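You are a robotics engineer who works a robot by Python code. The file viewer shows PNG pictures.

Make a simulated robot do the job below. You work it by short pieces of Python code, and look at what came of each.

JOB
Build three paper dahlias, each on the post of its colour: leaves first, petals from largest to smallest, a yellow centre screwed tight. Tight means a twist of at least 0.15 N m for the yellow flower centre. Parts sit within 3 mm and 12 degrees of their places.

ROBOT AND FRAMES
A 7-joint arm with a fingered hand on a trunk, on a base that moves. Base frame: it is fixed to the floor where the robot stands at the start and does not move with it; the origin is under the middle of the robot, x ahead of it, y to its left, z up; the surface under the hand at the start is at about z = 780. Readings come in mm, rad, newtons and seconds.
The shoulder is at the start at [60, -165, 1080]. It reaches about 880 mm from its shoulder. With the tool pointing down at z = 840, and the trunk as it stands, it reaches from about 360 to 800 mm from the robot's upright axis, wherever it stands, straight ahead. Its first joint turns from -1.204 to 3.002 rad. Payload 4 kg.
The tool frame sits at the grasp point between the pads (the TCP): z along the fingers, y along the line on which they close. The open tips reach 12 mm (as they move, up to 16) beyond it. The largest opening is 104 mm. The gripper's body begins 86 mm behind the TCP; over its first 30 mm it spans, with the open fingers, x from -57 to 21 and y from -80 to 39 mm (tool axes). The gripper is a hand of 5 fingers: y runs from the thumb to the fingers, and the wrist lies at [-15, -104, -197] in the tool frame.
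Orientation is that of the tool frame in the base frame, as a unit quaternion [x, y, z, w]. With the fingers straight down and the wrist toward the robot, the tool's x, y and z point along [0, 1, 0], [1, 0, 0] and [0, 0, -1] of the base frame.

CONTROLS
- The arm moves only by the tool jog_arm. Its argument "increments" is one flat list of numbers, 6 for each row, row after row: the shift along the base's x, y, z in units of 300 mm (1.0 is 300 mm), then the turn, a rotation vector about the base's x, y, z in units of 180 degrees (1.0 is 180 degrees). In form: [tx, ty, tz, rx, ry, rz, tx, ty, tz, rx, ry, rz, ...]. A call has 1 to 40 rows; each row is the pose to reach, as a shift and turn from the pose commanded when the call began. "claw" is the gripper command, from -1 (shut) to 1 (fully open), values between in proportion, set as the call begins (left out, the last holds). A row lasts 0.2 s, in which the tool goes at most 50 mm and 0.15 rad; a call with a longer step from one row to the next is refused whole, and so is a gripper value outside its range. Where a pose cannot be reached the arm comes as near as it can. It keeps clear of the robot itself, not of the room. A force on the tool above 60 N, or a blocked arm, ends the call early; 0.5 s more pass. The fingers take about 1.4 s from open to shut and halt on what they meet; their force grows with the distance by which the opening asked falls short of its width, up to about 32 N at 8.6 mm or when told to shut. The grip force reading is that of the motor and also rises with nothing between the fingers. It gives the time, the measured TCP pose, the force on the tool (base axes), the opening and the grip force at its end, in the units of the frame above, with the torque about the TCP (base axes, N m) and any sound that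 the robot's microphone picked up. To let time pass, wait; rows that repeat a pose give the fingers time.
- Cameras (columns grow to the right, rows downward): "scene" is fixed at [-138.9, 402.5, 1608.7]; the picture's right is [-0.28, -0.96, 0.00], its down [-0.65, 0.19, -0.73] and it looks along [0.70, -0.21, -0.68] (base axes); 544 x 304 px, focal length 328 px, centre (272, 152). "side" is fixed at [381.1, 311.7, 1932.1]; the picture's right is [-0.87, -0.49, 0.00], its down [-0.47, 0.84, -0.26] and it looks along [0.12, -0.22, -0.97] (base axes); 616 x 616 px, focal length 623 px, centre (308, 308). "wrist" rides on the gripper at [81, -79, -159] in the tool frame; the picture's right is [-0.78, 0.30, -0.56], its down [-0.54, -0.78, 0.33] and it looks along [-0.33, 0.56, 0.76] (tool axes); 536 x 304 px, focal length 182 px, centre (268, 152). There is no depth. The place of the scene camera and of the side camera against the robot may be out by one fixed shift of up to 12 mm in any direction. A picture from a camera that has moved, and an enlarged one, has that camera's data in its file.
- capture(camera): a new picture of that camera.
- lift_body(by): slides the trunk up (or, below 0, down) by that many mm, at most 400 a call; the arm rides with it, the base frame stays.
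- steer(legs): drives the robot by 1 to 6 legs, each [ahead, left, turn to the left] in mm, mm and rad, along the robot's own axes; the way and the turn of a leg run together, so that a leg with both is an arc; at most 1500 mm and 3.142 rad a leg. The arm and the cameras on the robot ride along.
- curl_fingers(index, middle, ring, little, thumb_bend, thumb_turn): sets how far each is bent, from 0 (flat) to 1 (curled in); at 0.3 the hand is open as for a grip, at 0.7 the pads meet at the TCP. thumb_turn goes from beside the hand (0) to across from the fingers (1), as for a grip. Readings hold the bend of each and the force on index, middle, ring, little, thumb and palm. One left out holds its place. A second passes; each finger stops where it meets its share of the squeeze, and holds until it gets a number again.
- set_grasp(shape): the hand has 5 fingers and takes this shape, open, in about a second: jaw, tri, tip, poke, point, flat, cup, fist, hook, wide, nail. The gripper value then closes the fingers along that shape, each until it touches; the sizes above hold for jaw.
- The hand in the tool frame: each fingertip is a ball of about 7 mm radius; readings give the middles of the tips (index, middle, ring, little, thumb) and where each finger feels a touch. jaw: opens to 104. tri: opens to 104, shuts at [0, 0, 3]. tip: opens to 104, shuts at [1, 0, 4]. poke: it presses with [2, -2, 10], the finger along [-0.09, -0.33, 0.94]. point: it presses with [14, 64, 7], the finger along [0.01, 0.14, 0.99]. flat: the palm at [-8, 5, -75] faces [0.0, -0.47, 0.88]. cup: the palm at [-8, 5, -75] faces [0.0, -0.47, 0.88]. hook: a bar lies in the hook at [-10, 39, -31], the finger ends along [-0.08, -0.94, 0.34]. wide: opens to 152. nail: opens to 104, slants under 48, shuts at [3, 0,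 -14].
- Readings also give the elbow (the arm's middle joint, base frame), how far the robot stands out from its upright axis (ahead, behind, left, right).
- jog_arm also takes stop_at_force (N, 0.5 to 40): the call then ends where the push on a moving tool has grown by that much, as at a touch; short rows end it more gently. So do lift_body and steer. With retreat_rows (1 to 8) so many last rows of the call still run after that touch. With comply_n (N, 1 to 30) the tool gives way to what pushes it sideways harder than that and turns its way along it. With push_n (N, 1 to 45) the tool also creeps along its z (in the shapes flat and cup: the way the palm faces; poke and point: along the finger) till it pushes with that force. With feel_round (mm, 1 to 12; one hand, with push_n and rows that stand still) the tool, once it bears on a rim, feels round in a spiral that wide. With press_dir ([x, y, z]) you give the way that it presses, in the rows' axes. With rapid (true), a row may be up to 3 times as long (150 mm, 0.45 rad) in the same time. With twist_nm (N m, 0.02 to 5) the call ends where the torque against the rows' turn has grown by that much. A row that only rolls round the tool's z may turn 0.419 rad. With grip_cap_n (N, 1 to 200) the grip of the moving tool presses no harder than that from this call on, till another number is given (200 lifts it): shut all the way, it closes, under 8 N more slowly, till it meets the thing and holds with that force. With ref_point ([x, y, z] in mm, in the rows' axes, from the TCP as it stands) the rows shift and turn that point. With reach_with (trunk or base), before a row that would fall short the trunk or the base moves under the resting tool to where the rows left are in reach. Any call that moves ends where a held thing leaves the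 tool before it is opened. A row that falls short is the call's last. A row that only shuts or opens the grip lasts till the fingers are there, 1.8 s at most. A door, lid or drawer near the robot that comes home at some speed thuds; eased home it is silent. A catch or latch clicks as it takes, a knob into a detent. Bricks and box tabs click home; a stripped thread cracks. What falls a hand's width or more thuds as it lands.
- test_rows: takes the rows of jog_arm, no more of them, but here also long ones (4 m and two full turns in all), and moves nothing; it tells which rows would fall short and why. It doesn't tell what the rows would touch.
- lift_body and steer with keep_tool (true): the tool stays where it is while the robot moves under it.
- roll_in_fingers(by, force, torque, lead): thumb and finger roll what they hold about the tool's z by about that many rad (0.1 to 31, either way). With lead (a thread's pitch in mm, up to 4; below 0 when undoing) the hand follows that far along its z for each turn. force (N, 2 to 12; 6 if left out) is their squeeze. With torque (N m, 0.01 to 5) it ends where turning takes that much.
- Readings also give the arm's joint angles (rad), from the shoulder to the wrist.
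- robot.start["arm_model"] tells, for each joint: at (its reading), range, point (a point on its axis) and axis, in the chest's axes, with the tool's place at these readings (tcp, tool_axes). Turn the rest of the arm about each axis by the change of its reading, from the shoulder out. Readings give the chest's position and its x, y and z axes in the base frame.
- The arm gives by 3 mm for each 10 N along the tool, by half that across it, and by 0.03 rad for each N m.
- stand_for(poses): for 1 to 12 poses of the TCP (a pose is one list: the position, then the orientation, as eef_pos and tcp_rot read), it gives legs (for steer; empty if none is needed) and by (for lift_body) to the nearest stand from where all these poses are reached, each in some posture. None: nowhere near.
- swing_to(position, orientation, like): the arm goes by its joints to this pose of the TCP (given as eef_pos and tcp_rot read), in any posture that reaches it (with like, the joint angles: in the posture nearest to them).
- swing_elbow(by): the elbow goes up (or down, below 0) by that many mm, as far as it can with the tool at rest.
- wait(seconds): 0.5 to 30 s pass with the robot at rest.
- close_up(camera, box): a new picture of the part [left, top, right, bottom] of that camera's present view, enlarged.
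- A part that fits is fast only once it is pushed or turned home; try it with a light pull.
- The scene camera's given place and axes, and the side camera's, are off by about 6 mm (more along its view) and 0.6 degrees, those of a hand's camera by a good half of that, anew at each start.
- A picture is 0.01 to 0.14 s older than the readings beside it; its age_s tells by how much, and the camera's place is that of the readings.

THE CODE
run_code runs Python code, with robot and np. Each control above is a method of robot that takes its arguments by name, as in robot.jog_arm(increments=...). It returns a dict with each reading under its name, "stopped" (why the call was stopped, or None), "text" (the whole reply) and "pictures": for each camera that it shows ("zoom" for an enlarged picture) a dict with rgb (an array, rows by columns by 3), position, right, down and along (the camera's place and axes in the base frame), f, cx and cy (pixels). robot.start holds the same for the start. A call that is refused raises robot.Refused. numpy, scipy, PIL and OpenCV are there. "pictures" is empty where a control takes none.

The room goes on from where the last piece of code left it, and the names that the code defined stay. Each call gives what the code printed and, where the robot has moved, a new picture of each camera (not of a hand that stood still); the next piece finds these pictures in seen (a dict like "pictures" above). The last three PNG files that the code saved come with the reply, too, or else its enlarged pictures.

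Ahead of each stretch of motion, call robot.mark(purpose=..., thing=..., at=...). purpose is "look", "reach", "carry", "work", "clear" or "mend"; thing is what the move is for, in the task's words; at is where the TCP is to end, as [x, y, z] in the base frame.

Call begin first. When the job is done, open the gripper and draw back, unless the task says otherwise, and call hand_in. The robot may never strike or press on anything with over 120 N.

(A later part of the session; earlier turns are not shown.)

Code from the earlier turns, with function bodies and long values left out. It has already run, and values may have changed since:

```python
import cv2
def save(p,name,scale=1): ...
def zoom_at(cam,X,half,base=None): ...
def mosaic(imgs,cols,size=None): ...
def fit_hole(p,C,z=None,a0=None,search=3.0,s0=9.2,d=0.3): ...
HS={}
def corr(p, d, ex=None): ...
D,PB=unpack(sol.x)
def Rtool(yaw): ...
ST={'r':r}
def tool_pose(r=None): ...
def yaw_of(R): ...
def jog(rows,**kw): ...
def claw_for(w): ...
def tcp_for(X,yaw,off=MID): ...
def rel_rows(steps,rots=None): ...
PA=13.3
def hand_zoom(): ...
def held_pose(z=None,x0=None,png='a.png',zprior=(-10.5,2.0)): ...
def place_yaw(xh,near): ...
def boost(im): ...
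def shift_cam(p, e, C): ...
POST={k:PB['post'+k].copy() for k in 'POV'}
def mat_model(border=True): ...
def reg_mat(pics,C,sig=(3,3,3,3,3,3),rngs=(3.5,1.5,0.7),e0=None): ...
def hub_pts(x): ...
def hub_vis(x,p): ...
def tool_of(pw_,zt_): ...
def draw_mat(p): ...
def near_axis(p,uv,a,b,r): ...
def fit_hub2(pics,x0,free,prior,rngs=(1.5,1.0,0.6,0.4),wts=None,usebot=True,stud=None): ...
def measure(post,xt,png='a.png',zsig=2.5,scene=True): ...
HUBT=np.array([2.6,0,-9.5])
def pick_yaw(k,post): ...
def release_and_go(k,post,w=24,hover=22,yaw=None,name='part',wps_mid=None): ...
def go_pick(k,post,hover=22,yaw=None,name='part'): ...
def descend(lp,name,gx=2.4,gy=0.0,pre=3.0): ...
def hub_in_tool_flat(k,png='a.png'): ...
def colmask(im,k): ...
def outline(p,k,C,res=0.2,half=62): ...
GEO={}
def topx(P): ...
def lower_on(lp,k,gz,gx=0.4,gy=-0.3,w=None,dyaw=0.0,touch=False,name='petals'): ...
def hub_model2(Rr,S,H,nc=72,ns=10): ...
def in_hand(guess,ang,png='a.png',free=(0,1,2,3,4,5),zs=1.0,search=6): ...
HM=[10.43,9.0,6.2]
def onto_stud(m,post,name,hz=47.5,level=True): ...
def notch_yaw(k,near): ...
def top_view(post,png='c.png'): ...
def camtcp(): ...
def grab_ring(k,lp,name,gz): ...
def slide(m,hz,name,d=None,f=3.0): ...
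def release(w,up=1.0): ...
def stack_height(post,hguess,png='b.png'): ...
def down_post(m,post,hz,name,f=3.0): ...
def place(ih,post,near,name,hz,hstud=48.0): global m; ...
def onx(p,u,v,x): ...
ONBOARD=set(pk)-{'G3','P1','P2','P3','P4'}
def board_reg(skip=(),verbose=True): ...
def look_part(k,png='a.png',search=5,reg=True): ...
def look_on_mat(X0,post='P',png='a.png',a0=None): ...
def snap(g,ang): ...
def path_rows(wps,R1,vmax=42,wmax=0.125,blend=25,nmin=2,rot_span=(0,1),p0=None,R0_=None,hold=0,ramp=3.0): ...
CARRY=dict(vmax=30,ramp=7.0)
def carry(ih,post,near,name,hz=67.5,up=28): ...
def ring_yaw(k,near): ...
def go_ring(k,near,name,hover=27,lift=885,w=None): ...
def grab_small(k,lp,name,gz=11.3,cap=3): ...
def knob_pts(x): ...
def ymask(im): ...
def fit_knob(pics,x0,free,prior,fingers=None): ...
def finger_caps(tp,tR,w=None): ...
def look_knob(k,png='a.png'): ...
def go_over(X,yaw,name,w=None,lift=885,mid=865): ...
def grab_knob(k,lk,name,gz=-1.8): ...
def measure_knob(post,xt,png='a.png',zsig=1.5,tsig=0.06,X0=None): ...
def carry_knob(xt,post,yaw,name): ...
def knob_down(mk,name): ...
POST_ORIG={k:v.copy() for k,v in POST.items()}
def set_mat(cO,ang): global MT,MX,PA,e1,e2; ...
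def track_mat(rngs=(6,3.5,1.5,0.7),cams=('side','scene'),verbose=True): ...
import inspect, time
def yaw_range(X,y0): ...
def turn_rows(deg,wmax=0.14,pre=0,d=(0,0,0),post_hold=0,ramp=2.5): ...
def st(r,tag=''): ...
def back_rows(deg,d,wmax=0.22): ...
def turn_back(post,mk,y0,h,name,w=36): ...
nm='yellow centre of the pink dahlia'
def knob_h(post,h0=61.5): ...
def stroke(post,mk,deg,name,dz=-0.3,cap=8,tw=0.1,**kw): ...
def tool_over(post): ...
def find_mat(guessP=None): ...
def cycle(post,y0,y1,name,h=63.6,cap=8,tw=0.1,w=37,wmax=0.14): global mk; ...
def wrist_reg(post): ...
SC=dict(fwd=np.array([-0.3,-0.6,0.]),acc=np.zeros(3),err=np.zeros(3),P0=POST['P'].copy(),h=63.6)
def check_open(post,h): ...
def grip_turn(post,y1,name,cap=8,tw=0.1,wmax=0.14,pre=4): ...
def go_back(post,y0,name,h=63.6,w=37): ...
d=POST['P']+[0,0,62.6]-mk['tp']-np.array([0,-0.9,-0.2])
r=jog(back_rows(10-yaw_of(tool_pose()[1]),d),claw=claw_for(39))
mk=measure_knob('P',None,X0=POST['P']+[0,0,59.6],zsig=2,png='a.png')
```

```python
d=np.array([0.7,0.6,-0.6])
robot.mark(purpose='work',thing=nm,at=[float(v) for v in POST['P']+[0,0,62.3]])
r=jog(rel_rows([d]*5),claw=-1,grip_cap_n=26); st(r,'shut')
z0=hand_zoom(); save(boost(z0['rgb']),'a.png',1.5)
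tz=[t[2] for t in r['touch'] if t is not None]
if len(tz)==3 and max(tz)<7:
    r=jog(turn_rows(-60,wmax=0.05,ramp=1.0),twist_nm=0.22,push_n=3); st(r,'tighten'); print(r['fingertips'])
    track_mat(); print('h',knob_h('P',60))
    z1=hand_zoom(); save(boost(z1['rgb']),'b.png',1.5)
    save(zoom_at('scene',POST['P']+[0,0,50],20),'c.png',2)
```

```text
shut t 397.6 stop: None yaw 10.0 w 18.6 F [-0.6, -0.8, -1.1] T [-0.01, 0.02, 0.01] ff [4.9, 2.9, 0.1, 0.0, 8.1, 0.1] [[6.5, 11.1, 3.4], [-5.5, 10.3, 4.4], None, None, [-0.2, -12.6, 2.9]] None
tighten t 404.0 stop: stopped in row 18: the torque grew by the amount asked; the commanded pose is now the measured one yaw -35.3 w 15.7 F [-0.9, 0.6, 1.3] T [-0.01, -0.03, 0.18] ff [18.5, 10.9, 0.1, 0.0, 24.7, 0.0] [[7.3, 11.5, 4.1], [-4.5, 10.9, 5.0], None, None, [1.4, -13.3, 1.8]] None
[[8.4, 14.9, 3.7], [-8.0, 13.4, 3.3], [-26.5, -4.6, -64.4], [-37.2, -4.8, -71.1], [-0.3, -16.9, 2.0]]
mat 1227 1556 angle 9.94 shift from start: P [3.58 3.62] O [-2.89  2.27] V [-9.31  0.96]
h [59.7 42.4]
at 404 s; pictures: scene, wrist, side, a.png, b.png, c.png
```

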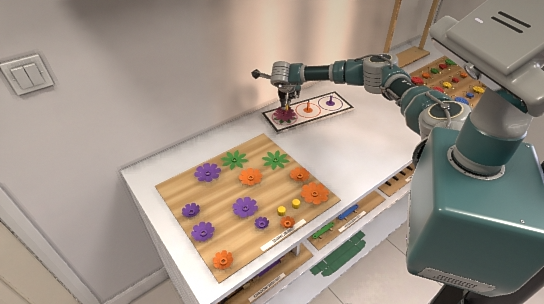

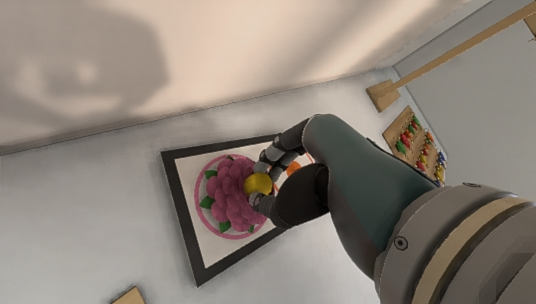

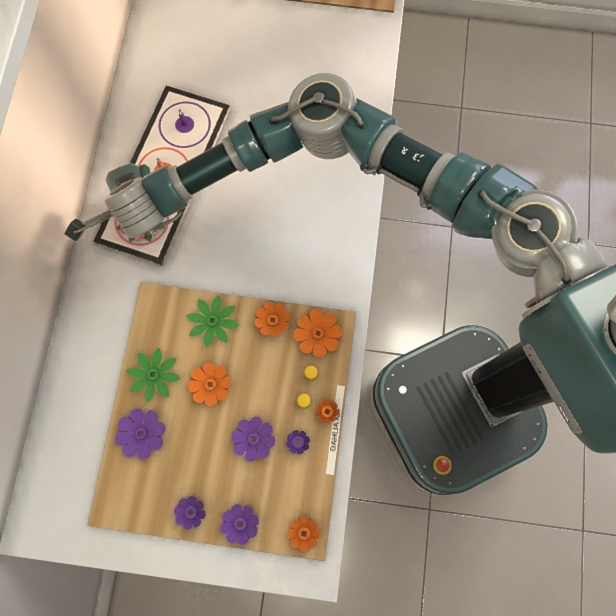

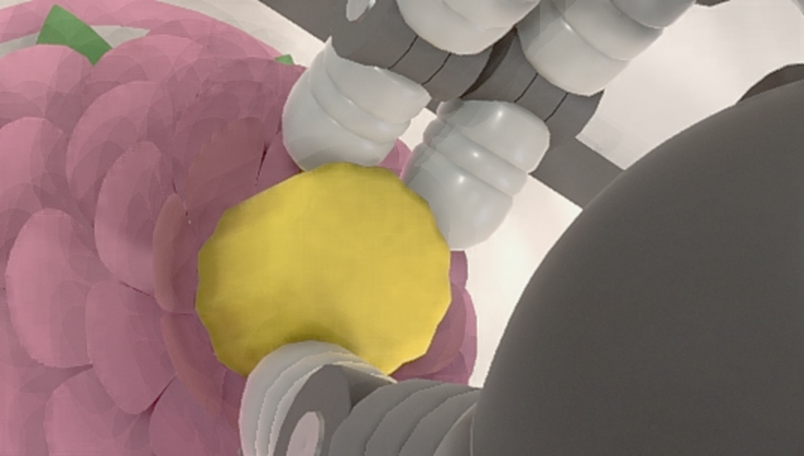

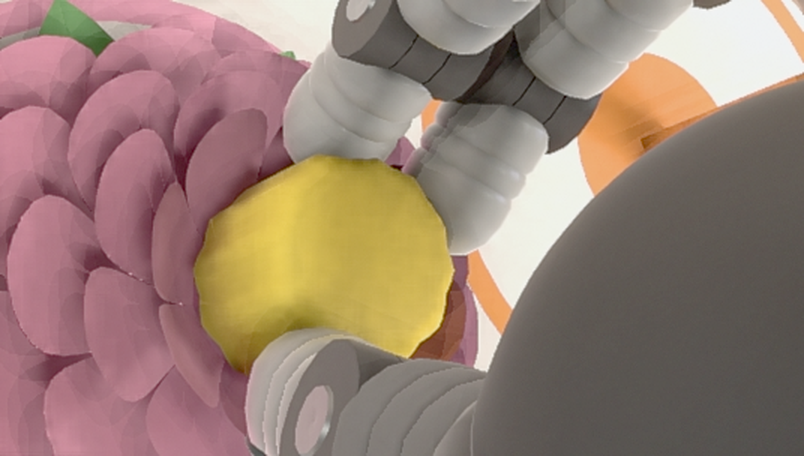

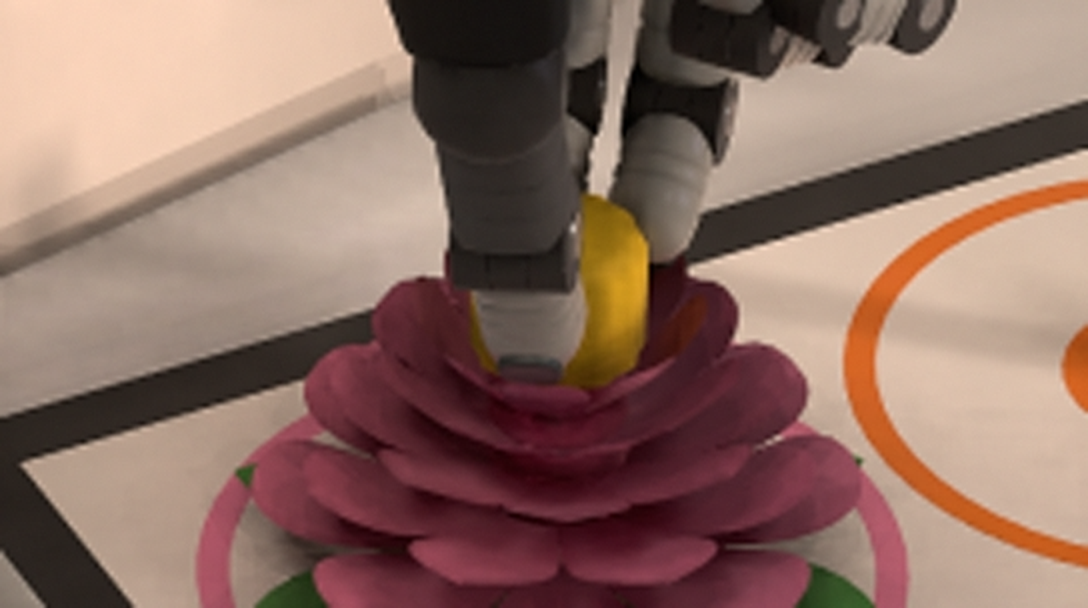

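```python
r=jog(turn_rows(-16,wmax=0.05,ramp=1.0,post_hold=2),twist_nm=0.12,push_n=3); st(r,'nip'); print(r['text'][:400])
track_mat(); print('h',knob_h('P',60))
z2=hand_zoom(); save(boost(z2['rgb']),'b.png',1.5)
```

```text
nip t 407.1 stop: None yaw -52.1 w 15.1 F [-0.2, -1.2, 2.3] T [0.01, -0.05, -0.02] ff [17.5, 11.7, 0.1, 0.0, 26.4, 0.0] [[7.5, 11.8, 4.2], [-6.7, 6.6, 5.0], None, None, [7.7, -13.0, 3.2]] None
clock: 407.1
eef_pos: [888.2, 46.7, 853.8]
tcp_rot: [0.946, 0.325, 0.003, 0.003]
contact_force: [-0.2, -1.2, 2.3]
mean force: [-0.12, -0.79, 3.08]
torque: [0.01, -0.05, -0.02]
width: 15.1
finger_force: 26.1
shape: tri
bend: [0.63, 0.69, 1.0, 1.0, 0.62, 0.97]
finger forces: [17.5, 11.7, 0.1, 0.0, 26.4, 0.0]
fingertips: [[7.8, 16.0, 4.2], [-9.2, 10.1, 2.5], [-26.5, -4.6, -64.4], [-37.2, -4.8, -71.1]
mat 1211 1548 angle 8.87 shift from start: P [6.73 4.6 ] O [-1.81  2.91] V [-10.3    1.25]
h [59.7 42.4]
at 407 s; pictures: scene, wrist, side, b.png
```

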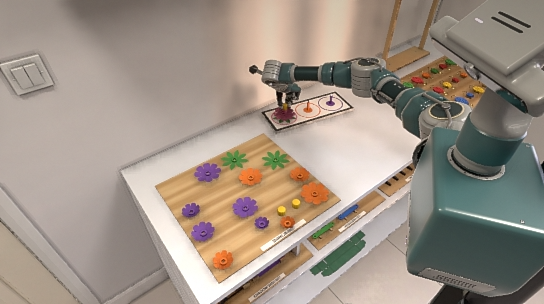

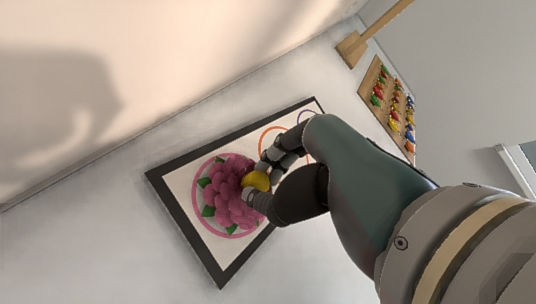

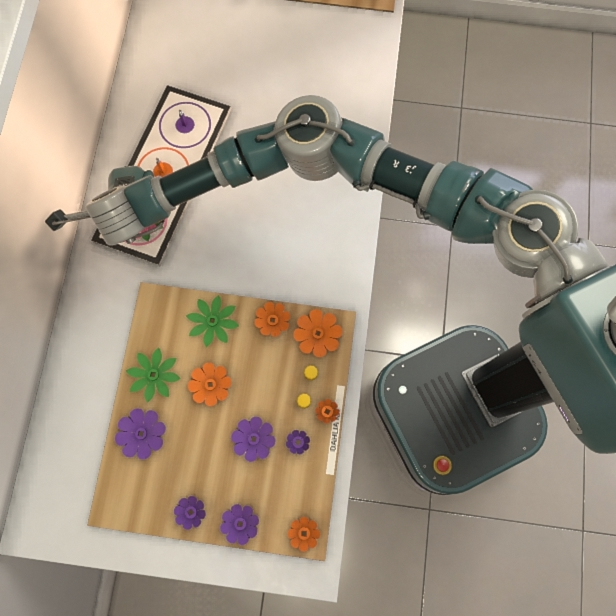

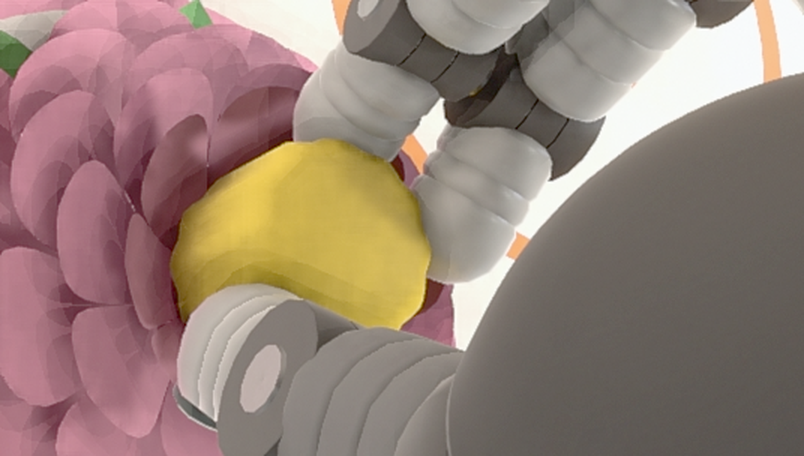

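```python
print(r['text']); print([k for k in r.keys()])
mk=measure_knob('P',None,X0=POST['P']+[0,0,59.6],zsig=2,png='a.png')
save(mosaic([z0['rgb'],z1['rgb'],z2['rgb'],zoom_at('scene',POST['P']+[0,0,50],14)['rgb'][:,:536]],2),'b.png',1.6)
```

```text
clock: 407.1
eef_pos: [888.2, 46.7, 853.8]
tcp_rot: [0.946, 0.325, 0.003, 0.003]
contact_force: [-0.2, -1.2, 2.3]
mean force: [-0.12, -0.79, 3.08]
torque: [0.01, -0.05, -0.02]
width: 15.1
finger_force: 26.1
shape: tri
bend: [0.63, 0.69, 1.0, 1.0, 0.62, 0.97]
finger forces: [17.5, 11.7, 0.1, 0.0, 26.4, 0.0]
fingertips: [[7.8, 16.0, 4.2], [-9.2, 10.1, 2.5], [-26.5, -4.6, -64.4], [-37.2, -4.8, -71.1], [8.5, -16.5, 1.8]]
touch: [[7.5, 11.8, 4.2], [-6.7, 6.6, 5.0], -, -, [7.7, -13.0, 3.2]]
joint angles: [1.222, 1.037, -1.396, 0.951, -2.283, 1.525, -1.283]
elbow: [586.7, -105.3, 1117.4]
joints allow a turn about the tool's z of: [0.524, -1.396]
trunk travel left (down, up): [-676.0, 234.0]
robot x, y, heading: [82.3, -44.3, 0.965]
stands out: [596.0, 240.0, 240.0, 656.0]
chest position: [89.3, -47.0, 1181.3]
chest axes: [[0.5724, 0.82, -0.002], [-0.82, 0.5724, 0.0038], [0.0043, -0.0005, 1.0]]
['stopped', 'text', 'clock', 'eef_pos', 'tcp_rot', 'contact_force', 'mean force', 'torque', 'width', 'finger_force', 'shape', 'bend', 'finger forces', 'fingertips', 'touch', 'joint angles', 'elbow', "joints allow a turn about the tool's z of", 'trunk travel left (down, up)', 'robot x, y, heading', 'stands out', 'chest position', 'chest axes', 'pictures']
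reg 409 [ 0.63 -0.27 -0.59] tool [-4.12 -2.04 60.81] knob top [ 0.33  0.29 59.24] bottom [ 0.06 -0.34 41.96] tilt [-2.07  0.9 ] [(36, 48), (16, 19)] in tool [4.94 0.91 1.59]
at 407 s; pictures: a.png, b.png
```

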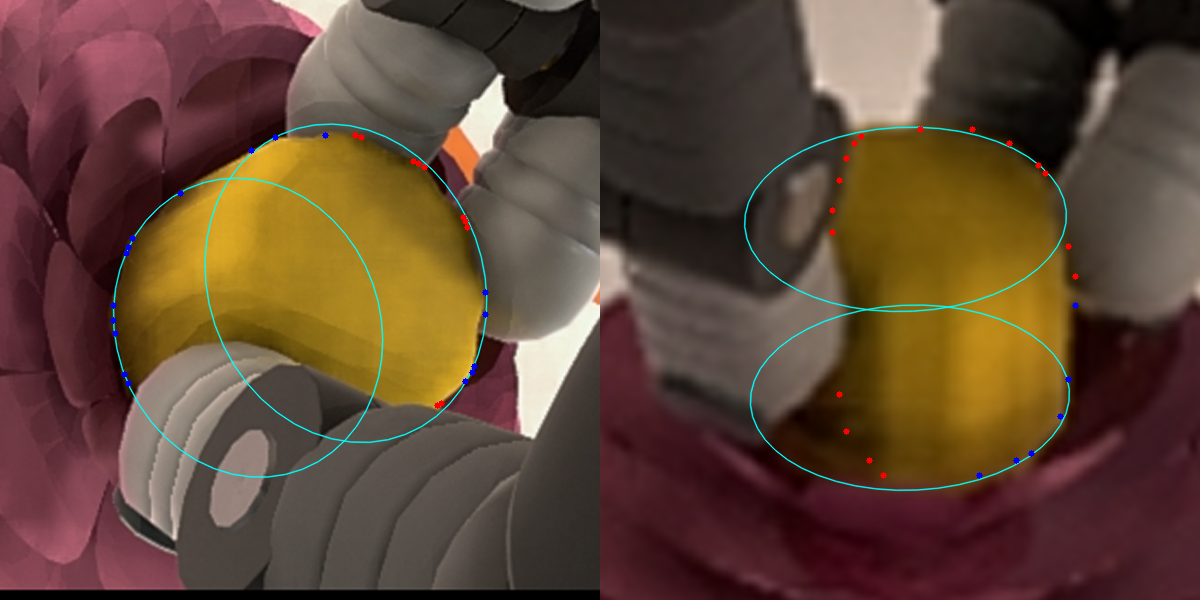

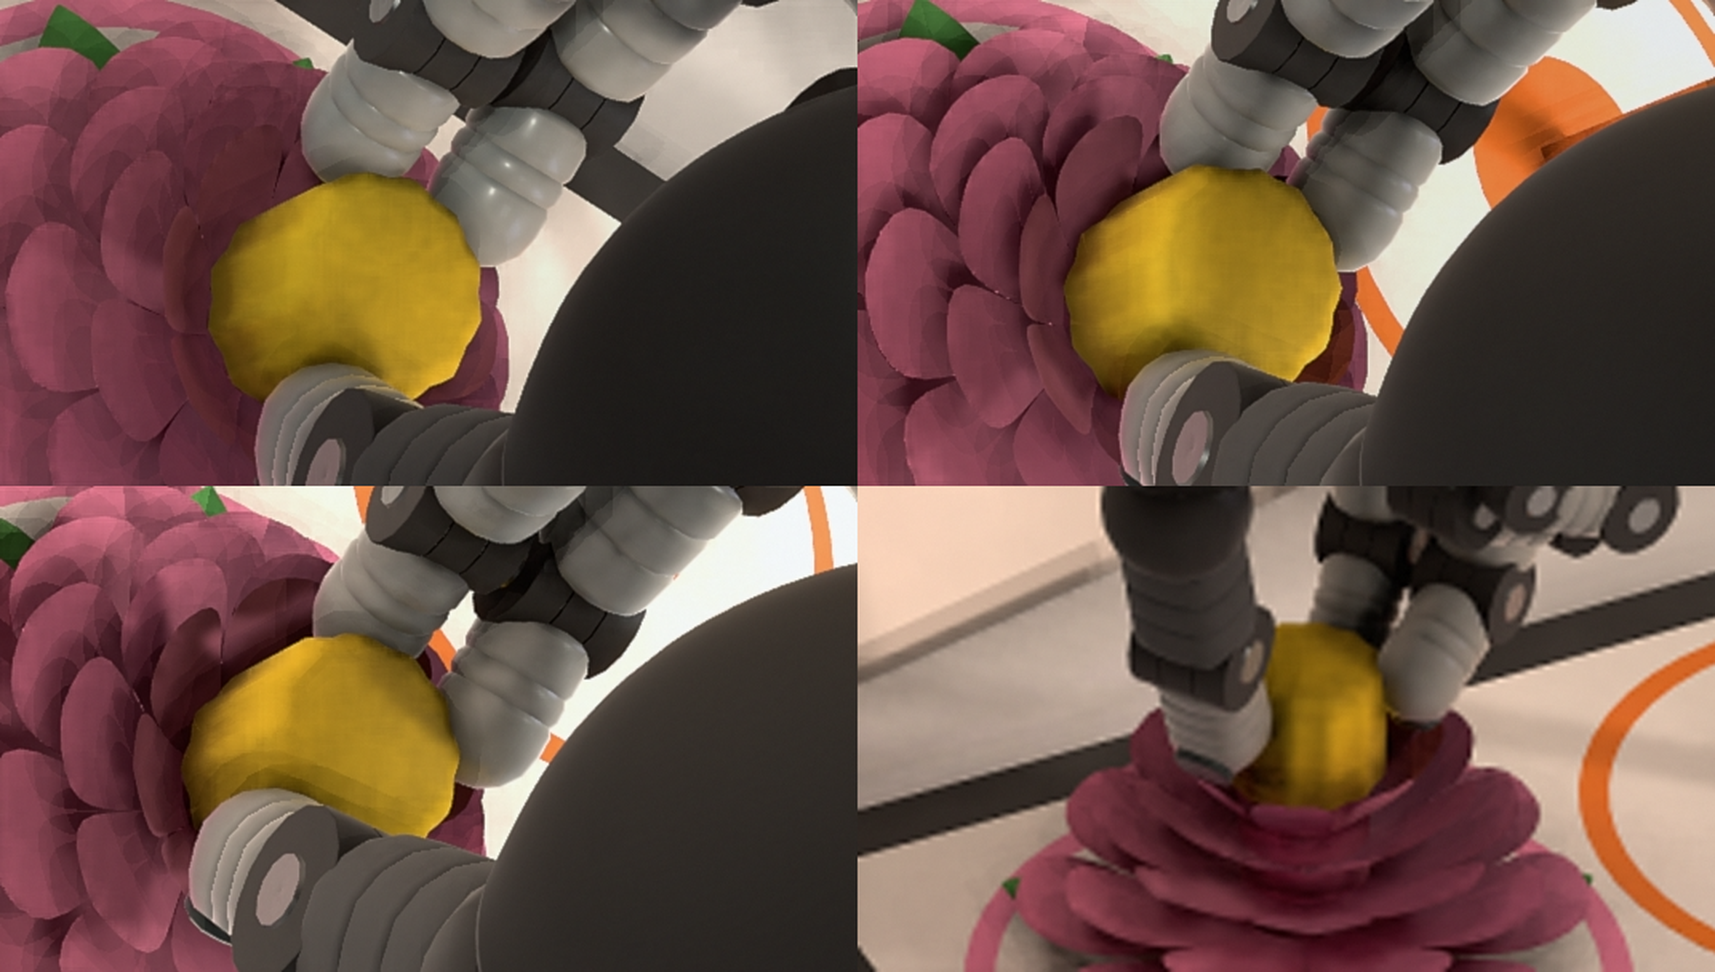

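```python
d=POST['P']+[0,0,62.8]-mk['tp']-np.array([0,-0.4,-0.2])
robot.mark(purpose='work',thing=nm,at=[float(v) for v in POST['P']+[0,0,62.8]])
r=jog(back_rows(-5-yaw_of(tool_pose()[1]),d),claw=claw_for(40)); st(r,'back')
ok=check_open('P',62.8); print()
za=hand_zoom()
if ok:
    d=-0.7*SC['err']
    r=jog(rel_rows([d]*10),claw=-1,grip_cap_n=22); st(r,'shut')
    z0=hand_zoom()
    tz=[t[2] for t in r['touch'] if t is not None]
    if len(tz)==3 and max(tz)<7:
        r=jog(turn_rows(-45,wmax=0.07,ramp=1.0),twist_nm=0.2,push_n=2); st(r,'tighten'); print(r['fingertips'])
        z1=hand_zoom(); track_mat(); print('h',knob_h('P',60))
        save(mosaic([za['rgb'],z0['rgb'],z1['rgb'],zoom_at('scene',POST['P']+[0,0,50],14)['rgb'][:,:536]],2),'b.png',1.6)
```

```text
back t 409.3 stop: None yaw -4.9 w 41.2 F [-0.4, 1.3, 0.2] T [0.02, 0.01, -0.05] ff [0.1, 0.0, 0.0, 0.0, 0.0, 0.0] None None
open: err [-1.71 -0.29 -0.97] h [59.6 42.6] | 
shut t 412.1 stop: None yaw -4.9 w 17.3 F [-1.5, -1.0, -0.1] T [-0.03, 0.0, -0.02] ff [6.1, 7.9, 0.0, 0.1, 14.5, 0.0] [[7.1, 11.0, 3.0], [-6.6, 10.5, 4.3], None, None, [0.0, -13.1, 2.0]] None
tighten t 414.3 stop: stopped in row 7: the torque grew by the amount asked; the commanded pose is now the measured one yaw -26.1 w 15.3 F [0.8, -0.5, 1.5] T [-0.01, -0.03, 0.24] ff [13.7, 12.1, 0.0, 0.0, 22.0, 0.0] [[6.1, 10.5, 2.8], [-6.3, 12.8, 3.7], None, None, [-2.7, -12.5, 2.9]] None
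[[7.6, 13.7, 3.5], [-8.7, 15.3, 3.9], [-24.3, -4.0, -65.6], [-36.6, -5.5, -71.2], [-4.5, -17.3, 2.7]]
mat 1233 1584 angle 8.1 shift from start: P [7.87 3.76] O [-2.15  1.84] V [-12.12  -0.03]
h [57.  42.3]
at 414 s; pictures: scene, wrist, side, b.png
```

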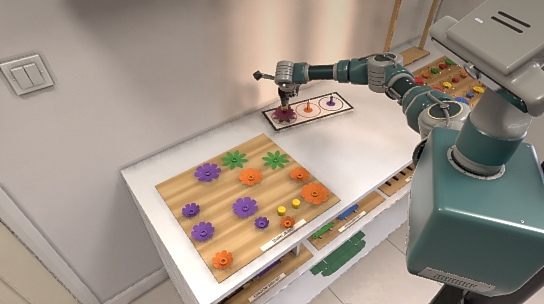

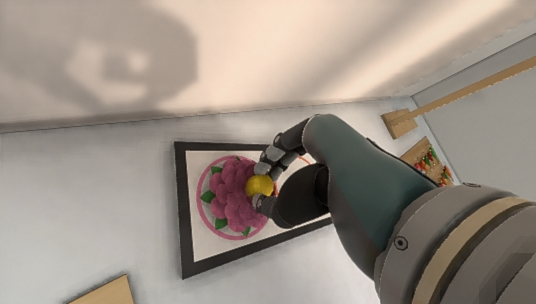

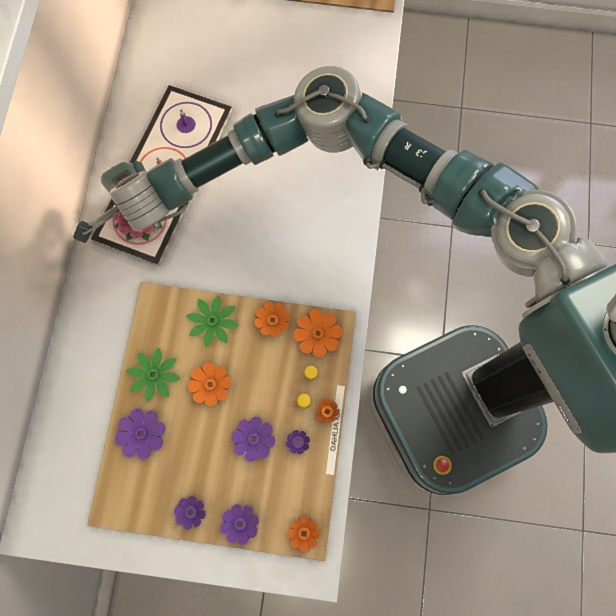

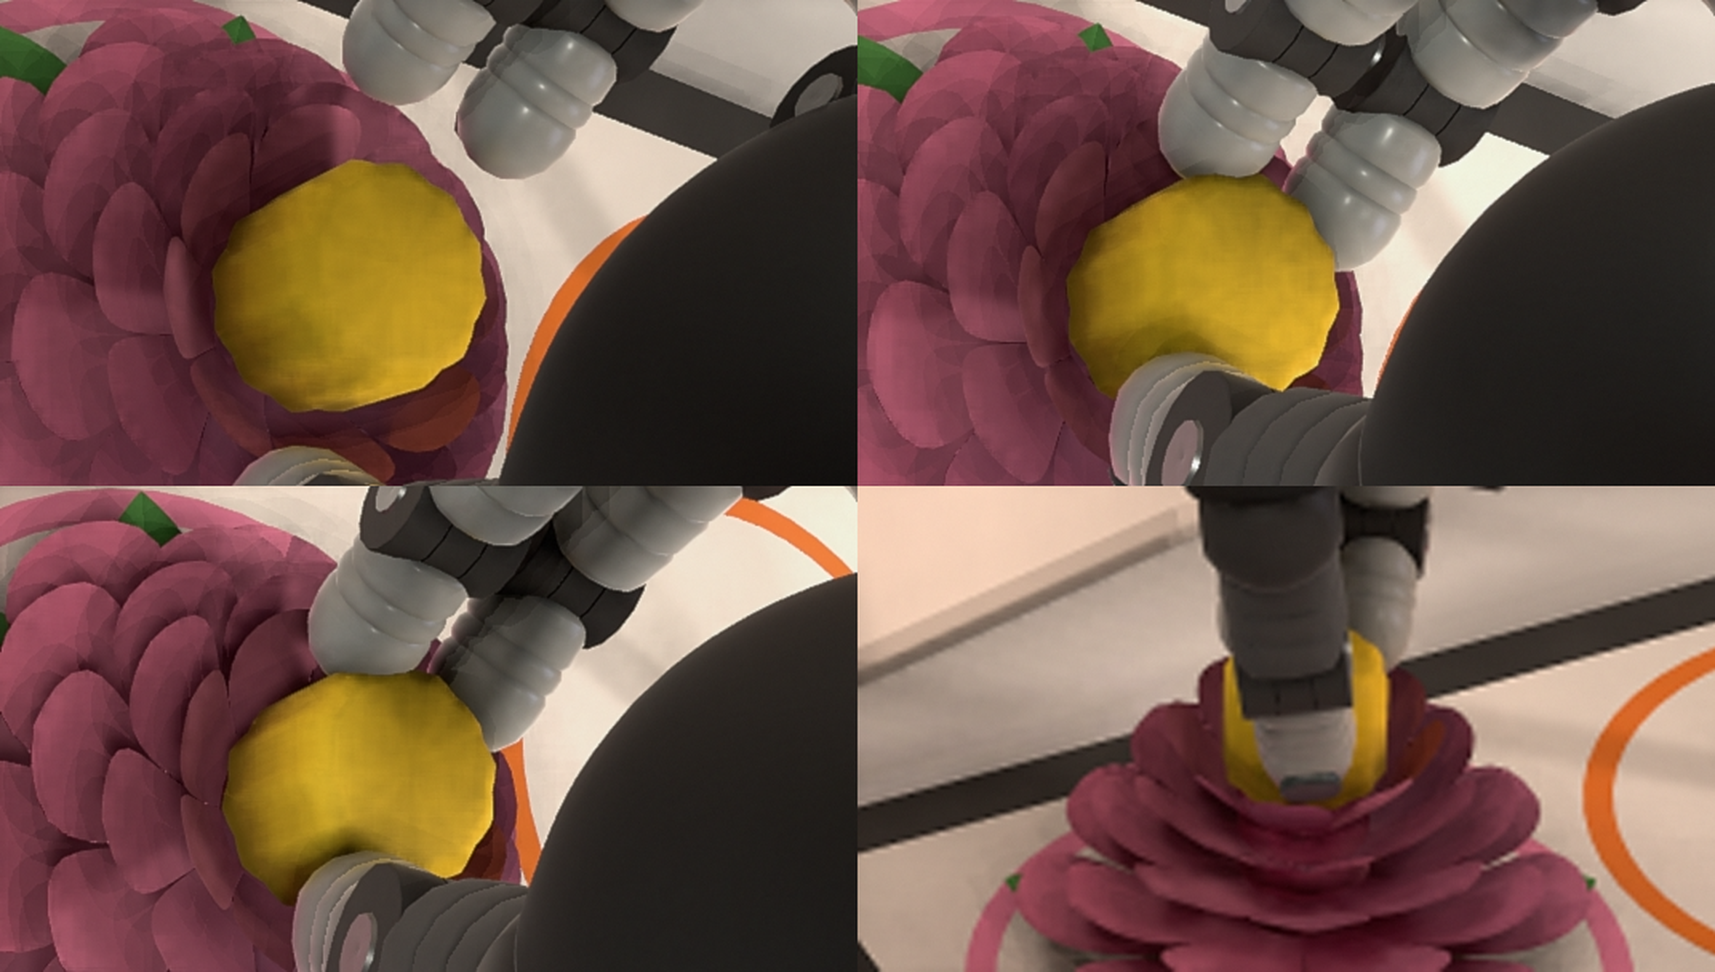

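```python
print(ONBOARD,HUBT,CARRY,HM)
ims=[]
for k in ['G1','G2','O1','O2','O3','O4','O5','V1','V2','V3','V4','V5']:
    z=corr(zoom_at('side',PB[k],34),D['side'])
    q,s=fit_hole(z,PB[k],a0=HS[k][2],search=5,s0=9.3)
    print(k,PB[k][:2],'now off',(np.array(q[:2])-PB[k][:2]).round(1),'hole',round(np.degrees(HS[k][2]),1),round(np.degrees(q[2]),1),'score',round(s,1),'petal',round(GEO[k]['a'],1) if k in GEO else None)
    ims.append(cv2.resize(z['rgb'],(300,300)))
save(mosaic(ims,4),'a.png')
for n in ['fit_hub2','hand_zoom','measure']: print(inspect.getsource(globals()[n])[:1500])
```

```text
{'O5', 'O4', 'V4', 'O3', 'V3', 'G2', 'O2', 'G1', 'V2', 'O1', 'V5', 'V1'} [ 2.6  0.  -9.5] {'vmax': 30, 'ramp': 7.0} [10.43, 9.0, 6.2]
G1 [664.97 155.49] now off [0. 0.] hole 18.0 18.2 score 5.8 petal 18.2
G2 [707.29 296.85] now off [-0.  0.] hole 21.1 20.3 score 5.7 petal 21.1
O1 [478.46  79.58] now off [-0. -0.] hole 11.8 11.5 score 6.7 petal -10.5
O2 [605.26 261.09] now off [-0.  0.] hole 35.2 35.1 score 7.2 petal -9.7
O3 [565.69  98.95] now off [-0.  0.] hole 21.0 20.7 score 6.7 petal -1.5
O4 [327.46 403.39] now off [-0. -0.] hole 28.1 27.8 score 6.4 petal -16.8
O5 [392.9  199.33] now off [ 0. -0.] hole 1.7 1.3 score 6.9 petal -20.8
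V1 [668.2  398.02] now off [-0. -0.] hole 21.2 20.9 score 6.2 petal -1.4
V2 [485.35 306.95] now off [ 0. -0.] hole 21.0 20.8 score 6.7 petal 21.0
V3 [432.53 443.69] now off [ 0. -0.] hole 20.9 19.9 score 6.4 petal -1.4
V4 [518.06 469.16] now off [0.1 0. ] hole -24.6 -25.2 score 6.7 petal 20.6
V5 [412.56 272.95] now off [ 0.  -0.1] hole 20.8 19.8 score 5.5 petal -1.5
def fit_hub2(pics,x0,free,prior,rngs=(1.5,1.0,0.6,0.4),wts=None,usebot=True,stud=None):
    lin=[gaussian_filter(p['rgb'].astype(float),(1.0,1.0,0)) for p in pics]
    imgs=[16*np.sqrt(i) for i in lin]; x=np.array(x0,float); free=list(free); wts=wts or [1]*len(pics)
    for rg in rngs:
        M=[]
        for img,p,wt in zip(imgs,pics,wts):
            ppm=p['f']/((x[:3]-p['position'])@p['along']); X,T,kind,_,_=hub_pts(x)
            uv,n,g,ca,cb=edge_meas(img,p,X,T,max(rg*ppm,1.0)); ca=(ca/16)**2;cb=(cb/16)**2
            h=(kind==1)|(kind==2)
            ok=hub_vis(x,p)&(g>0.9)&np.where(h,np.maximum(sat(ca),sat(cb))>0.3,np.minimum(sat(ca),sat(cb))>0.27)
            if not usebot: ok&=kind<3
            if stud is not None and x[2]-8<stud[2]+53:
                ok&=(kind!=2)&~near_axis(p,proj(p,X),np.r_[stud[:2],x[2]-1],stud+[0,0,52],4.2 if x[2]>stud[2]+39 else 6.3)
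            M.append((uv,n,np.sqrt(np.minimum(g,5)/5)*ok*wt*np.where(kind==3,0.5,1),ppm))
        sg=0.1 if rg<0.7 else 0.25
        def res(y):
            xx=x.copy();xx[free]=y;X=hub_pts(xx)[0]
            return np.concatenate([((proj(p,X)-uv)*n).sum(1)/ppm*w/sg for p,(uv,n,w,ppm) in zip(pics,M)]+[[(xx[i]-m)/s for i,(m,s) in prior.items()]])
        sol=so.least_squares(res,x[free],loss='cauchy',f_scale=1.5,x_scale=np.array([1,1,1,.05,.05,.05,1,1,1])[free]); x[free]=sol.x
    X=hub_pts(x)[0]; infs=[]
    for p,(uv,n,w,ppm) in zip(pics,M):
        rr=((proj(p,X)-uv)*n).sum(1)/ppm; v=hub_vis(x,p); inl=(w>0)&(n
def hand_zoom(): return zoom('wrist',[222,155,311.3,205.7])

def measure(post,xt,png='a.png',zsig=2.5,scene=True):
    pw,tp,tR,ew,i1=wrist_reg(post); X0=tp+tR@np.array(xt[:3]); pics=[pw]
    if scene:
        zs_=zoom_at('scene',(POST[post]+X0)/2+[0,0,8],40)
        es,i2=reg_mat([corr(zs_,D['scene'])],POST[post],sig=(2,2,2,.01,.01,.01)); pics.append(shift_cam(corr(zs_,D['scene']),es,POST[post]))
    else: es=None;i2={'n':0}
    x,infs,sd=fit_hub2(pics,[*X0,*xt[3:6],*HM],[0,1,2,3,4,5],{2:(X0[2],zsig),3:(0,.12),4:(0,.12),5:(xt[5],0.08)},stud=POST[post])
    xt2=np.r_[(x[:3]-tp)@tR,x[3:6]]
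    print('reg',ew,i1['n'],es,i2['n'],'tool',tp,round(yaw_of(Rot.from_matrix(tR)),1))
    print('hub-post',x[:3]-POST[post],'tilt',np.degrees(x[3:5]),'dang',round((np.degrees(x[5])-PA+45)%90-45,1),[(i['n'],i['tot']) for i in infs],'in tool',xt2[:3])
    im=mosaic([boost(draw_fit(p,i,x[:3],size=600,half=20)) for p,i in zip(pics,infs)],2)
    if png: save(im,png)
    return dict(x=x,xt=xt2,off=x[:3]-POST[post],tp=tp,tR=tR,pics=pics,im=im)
at 414 s; pictures: a.png
```

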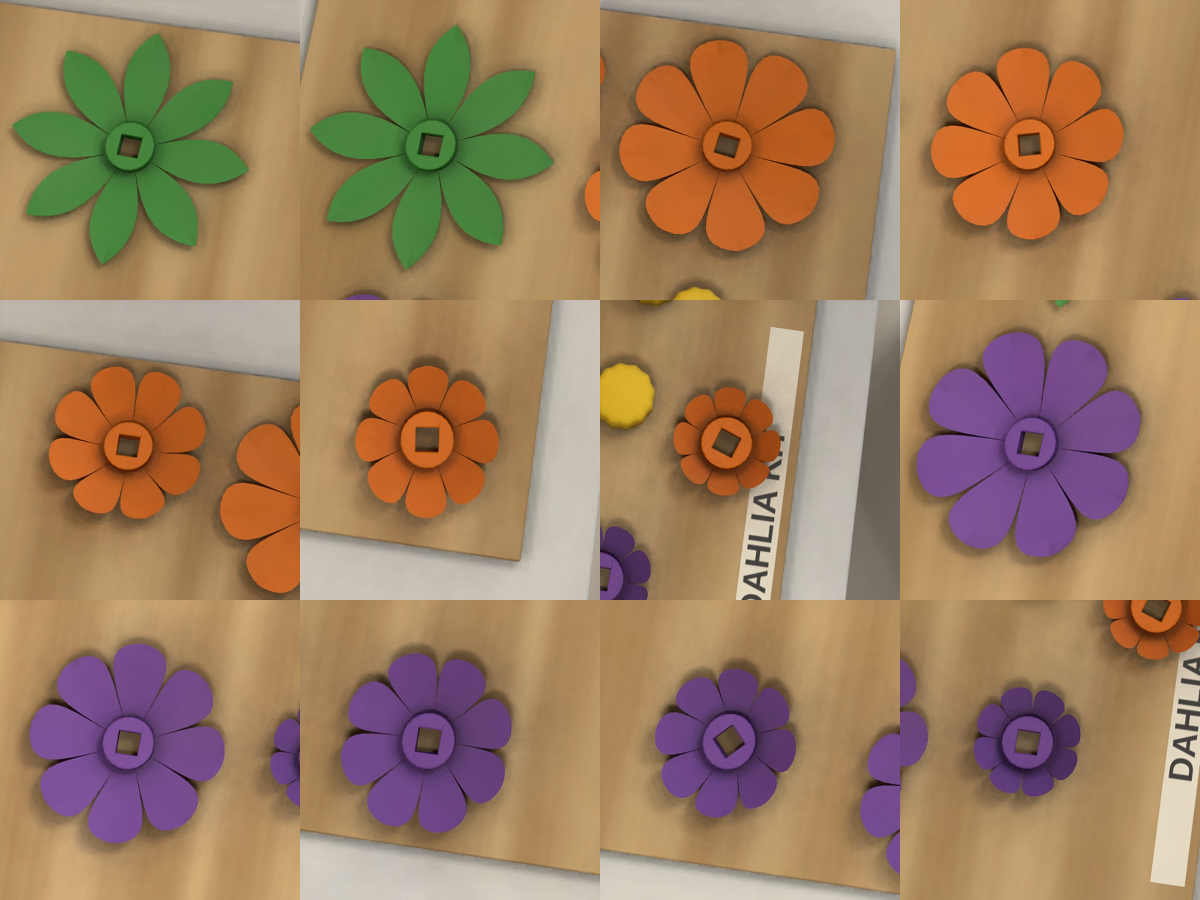

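```python
def go_to(tgt,yaw,name,w=None,lift=885,mid=865,pre=0,purpose='reach',blend=22,**kw):
    tgt=np.array(tgt,float); p0=tool_pose()[0]
    wps=[np.r_[p0[:2],max(lift,p0[2]+25)]]+([np.r_[tgt[:2],mid]] if mid>tgt[2]+5 else [])+[tgt]
    rows=[0.0]*6*pre+path_rows(wps,Rtool(np.radians(yaw)),blend=blend,rot_span=(0.15,0.92))
    t=robot.test_rows(increments=rows)['text']
    if not t.startswith('every'): print(t); return None
    robot.mark(purpose=purpose,thing=name,at=[float(v) for v in tgt])
    if w is not None: kw['claw']=claw_for(w)
    r=jog(rows,**kw); print('at',r['eef_pos'],r['stopped'],'yaw',round(yaw,1),'w',r['width'],r['joint angles']); return r
robot.mark(purpose='clear',thing=nm,at=[float(v) for v in tool_pose()[0]+[0,0,2]])
r=jog(rel_rows([[0,0,.5],[0,0,1.5]]),claw=claw_for(42)); st(r,'open')
yaw=15
tg=tcp_for(PB['G1']+[0,0,22],yaw,HUBT)
r=go_to(np.r_[tg[:2],850],yaw,'leaves for the orange dahlia',lift=890,mid=850)
r=robot.set_grasp(shape='nail'); ST['r']=r
robot.mark(purpose='reach',thing='leaves for the orange dahlia',at=[float(v) for v in tg])
r=jog(path_rows([tg],Rtool(np.radians(yaw)),vmax=10),claw=claw_for(32)); st(r,'hover'); print(r['fingertips'])
lp=look_part('G1')
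track_mat(); print(knob_h('P',60))
save(zoom_at('scene',POST['P']+[0,0,35],24),'c.png',2)
```

```text
open t 415.9 stop: None yaw -26.5 w 43.6 F [0.9, -0.1, -0.1] T [0.02, -0.01, -0.02] ff [0.1, 0.0, 0.1, 0.1, 0.0, 0.1] None None
at [665.7, 153.6, 850.5] None yaw 15 w 43.6 [1.077, 1.309, -1.421, 1.986, -2.496, 1.271, -1.55]
hover t 421.6 stop: None yaw 15.0 w 32.1 F [0.5, 0.7, 0.5] T [-0.03, 0.0, 0.0] ff [0.0, 0.0, 0.0, 0.1, 0.0, 0.1] None None
[[1.8, 23.1, -14.6], [-9.1, -4.3, -46.6], [-25.7, -7.0, -56.3], [-36.5, -8.0, -62.3], [2.3, -23.9, -14.6]]
board reg ['G2', 'O2'] [ 0.72 -0.22  0.35  0.1  -0.09  0.33] sd z 0.45 res 0.1
G1 seen-off [-0.2  0. ] dz by size -1.54 ang 17.8 18.0 score 4.9 134 143 in tool [ 1.31 -1.16 11.7 ] tool [666.24 154.55 802.07] eef [664.9, 154.4, 802.3]
mat 1028 1390 angle 8.07 shift from start: P [7.91 3.87] O [-2.18  1.94] V [-12.22   0.05]
[59.7 42.4]
at 422 s; pictures: scene, wrist, side, a.png, c.png
```

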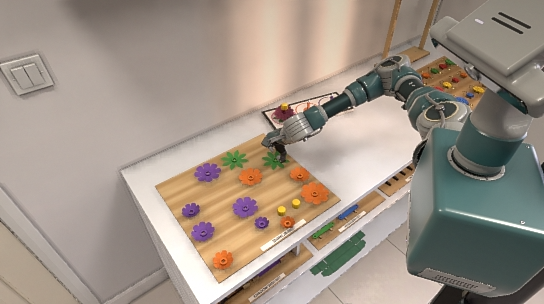

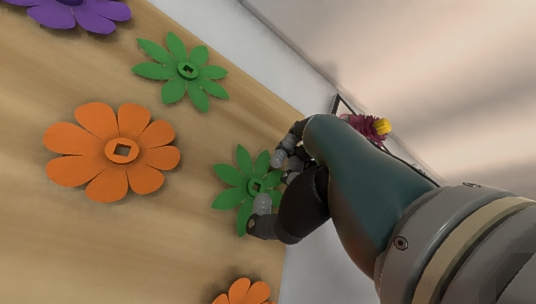

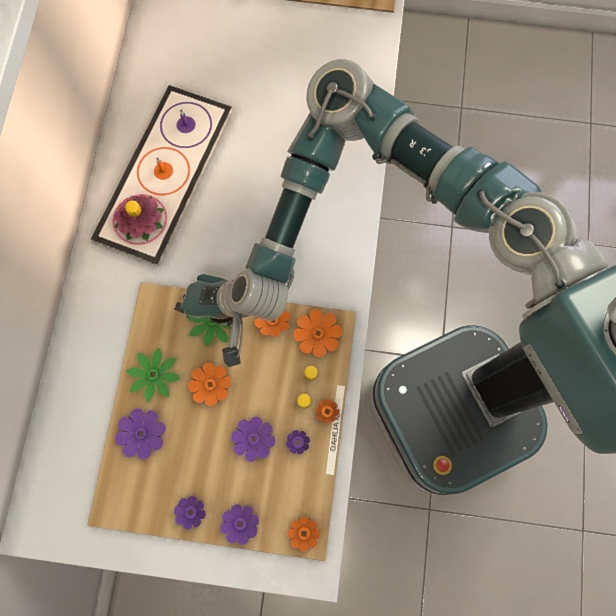

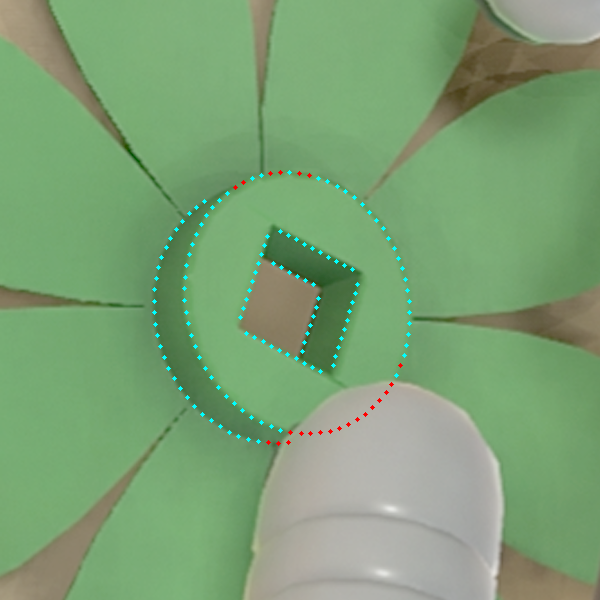

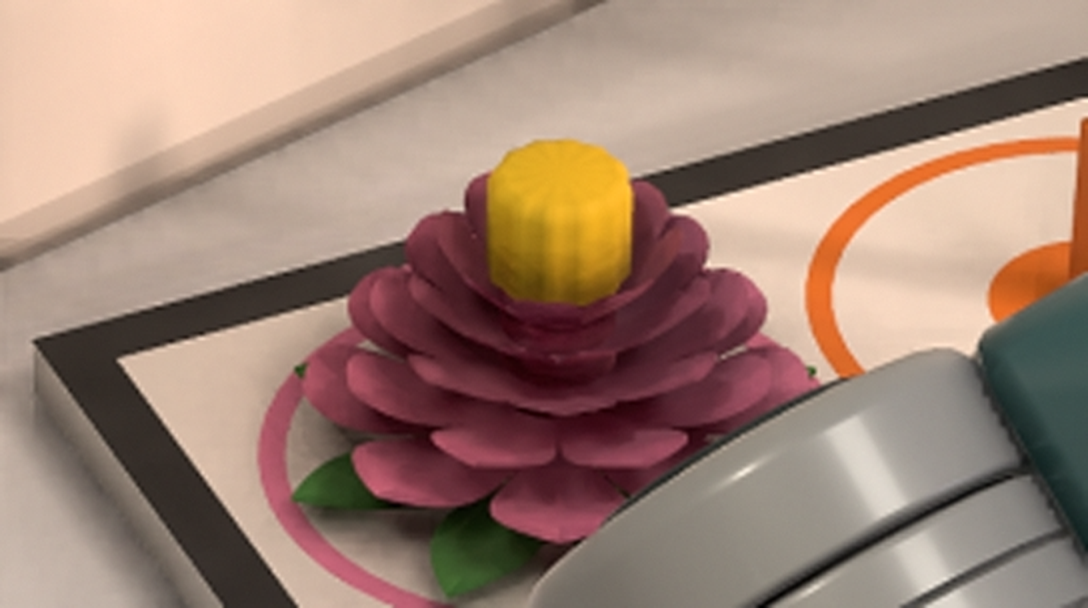

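```python
nm='leaves for the orange dahlia'
r=descend(lp,nm)
r=jog(rel_rows([[0,0,0]]*5),push_n=3,claw=-1,grip_cap_n=5); st(r,'shut'); print(r['fingertips'][0],r['fingertips'][4])
ih=in_hand([3,0,-8.8],lp['x'][5],png='b.png')
if r['finger forces'][0]>2.5 and r['finger forces'][4]>2.5:
    robot.mark(purpose='carry',thing=nm,at=[float(v) for v in tool_pose()[0]+[0,0,16]])
    r=jog(rel_rows([[0,0,3],[0,0,9],[0,0,16]])); st(r,'lift'); ONBOARD.discard('G1')
    ih=in_hand([3,0,-8.5],lp['x'][5])
```

```text
down [665.3, 151.8, 781.6] [-0.5, -0.6, 4.4] [1.8, 0.1, 0.0, 0.0, 1.1, 0.0] [[5.3, 27.0, -6.9], None, None, None, [-0.4, -25.5, -7.4]] None
shut t 425.7 stop: None yaw 15.0 w 15.5 F [0.0, 0.6, 4.9] T [0.03, -0.04, 0.05] ff [7.0, 0.1, 0.1, 0.1, 7.2, 0.0] [[2.5, 10.6, -9.0], None, None, None, [2.7, -11.5, -10.1]] None
[2.8, 13.8, -13.7] [2.8, -17.4, -14.8]
in hand [  2.81  -0.65 -11.41] tilt [0.56 0.84] hole-yaw 3.3 [10.43  9.    6.2 ] score 3.9 112 122
lift t 426.8 stop: None yaw 15.0 w 14.2 F [-0.3, 0.5, 0.2] T [0.02, 0.0, 0.0] ff [6.1, 0.0, 0.0, 0.0, 5.7, 0.0] [[1.8, 10.0, -8.3], None, None, None, [0.6, -11.0, -8.4]] None
in hand [ 2.84 -0.25 -9.33] tilt [-1.99 -2.12] hole-yaw 3.3 [10.43  9.    6.2 ] score 3.7 110 122
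at 427 s; pictures: scene, wrist, side, b.png, a.png
```

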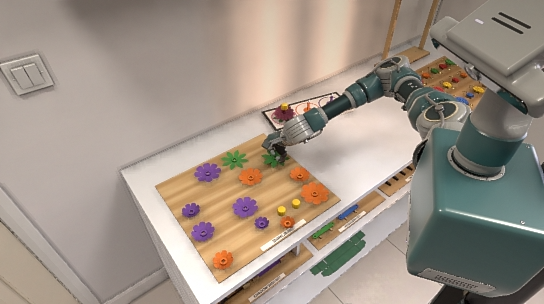

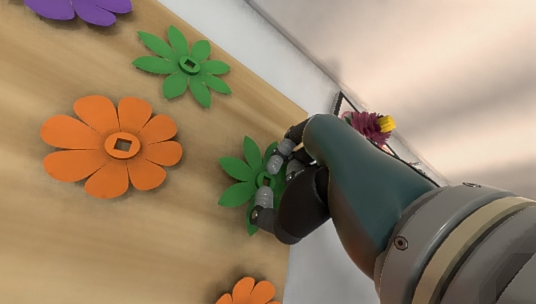

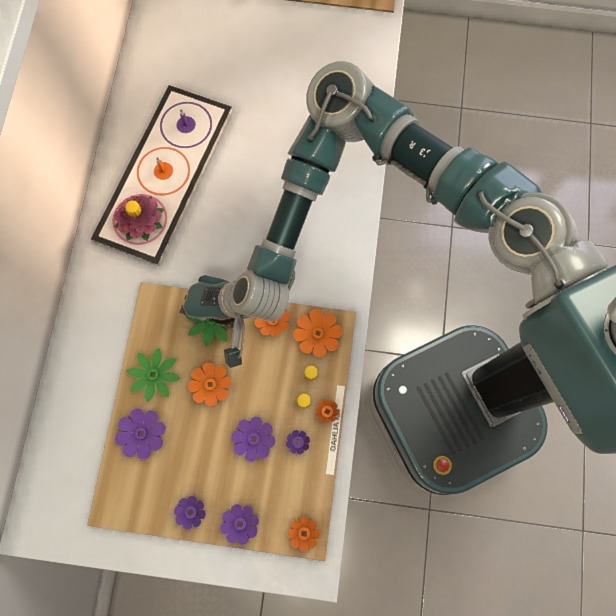

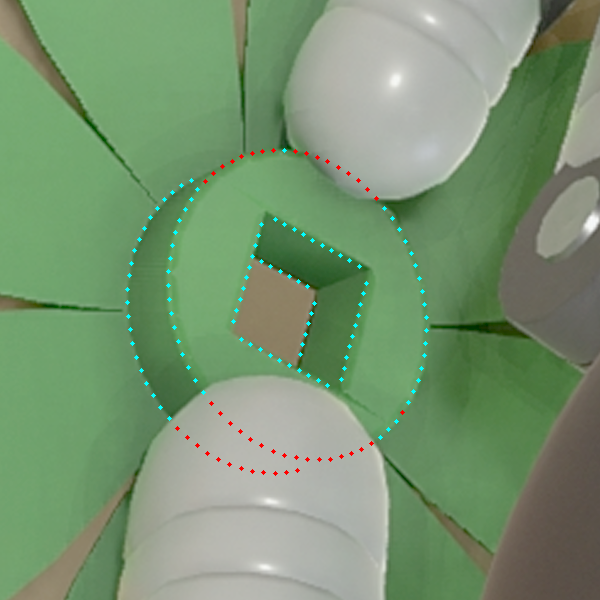

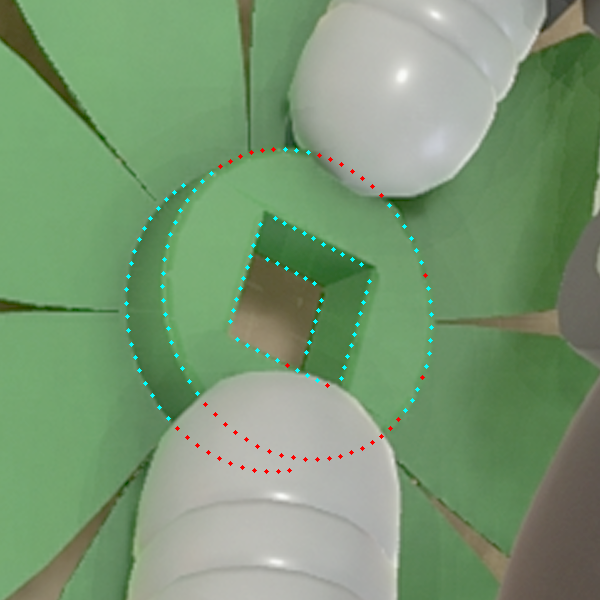

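```python
ok=place(ih,'O',5,nm,7.5); print(ok)
```

```text
over post [910.9, -63.6, 851.2] None 14.3 [5.7, 0.0, 0.0, 0.0, 5.8, 0.1] [[2.2, 8.6, -8.0], None, None, None, [0.6, -10.5, -7.7]] yaw 4.8 [1.009, 1.504, -1.377, 1.216, -1.998, 0.716, -2.257]
reg [ 1.93 -0.08 -0.27 -2.16  1.88  1.14] 429 [ 0.37 -0.08 -0.4   0.    0.   -0.  ] 713 tool [914.23 -62.94 849.78] 4.8
hub-post [ 1.4   0.99 67.19] tilt [ 0.18 -3.94] dang 13.3 [(79, 118), (61, 78)] in tool [ 2.3  -0.33 -8.47]
on stud None [-0.1, -0.3, 0.0] [5.8, 0.0, 0.1, 0.1, 5.9, 0.1]
reg [ 1.56  1.44 -1.82 -3.29  0.74  2.39] 341 [ 0.51 -0.14 -0.49  0.    0.   -0.  ] 703 tool [911.43 -63.05 830.33] -8.4
hub-post [ 0.25  0.71 47.66] tilt [-0.44  1.95] dang -14.2 [(59, 89), (43, 53)] in tool [ 2.17  0.37 -8.44]
down post stopped in row 7: the force on the tool changed by as much as was asked; the commanded pose now lies on the row's line, as far along as the tool got [1.5, 0.5, 0.6] [5.2, 0.0, 0.0, 0.1, 4.3, 0.0] 14.5
reg [ 1.88  1.17 -0.54 -3.76 -0.38  1.95] 330 [ 0.65 -0.13 -0.47  0.    0.   -0.  ] 678 tool [911.45 -63.87 826.52] -8.4
hub-post [-0.13  1.36 43.85] tilt [-9.6   1.84] dang -13.2 [(65, 81), (36, 55)] in tool [ 3.57 -0.24 -8.41]
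True
at 435 s; pictures: scene, wrist, side, a.png, b.png, c.png
```

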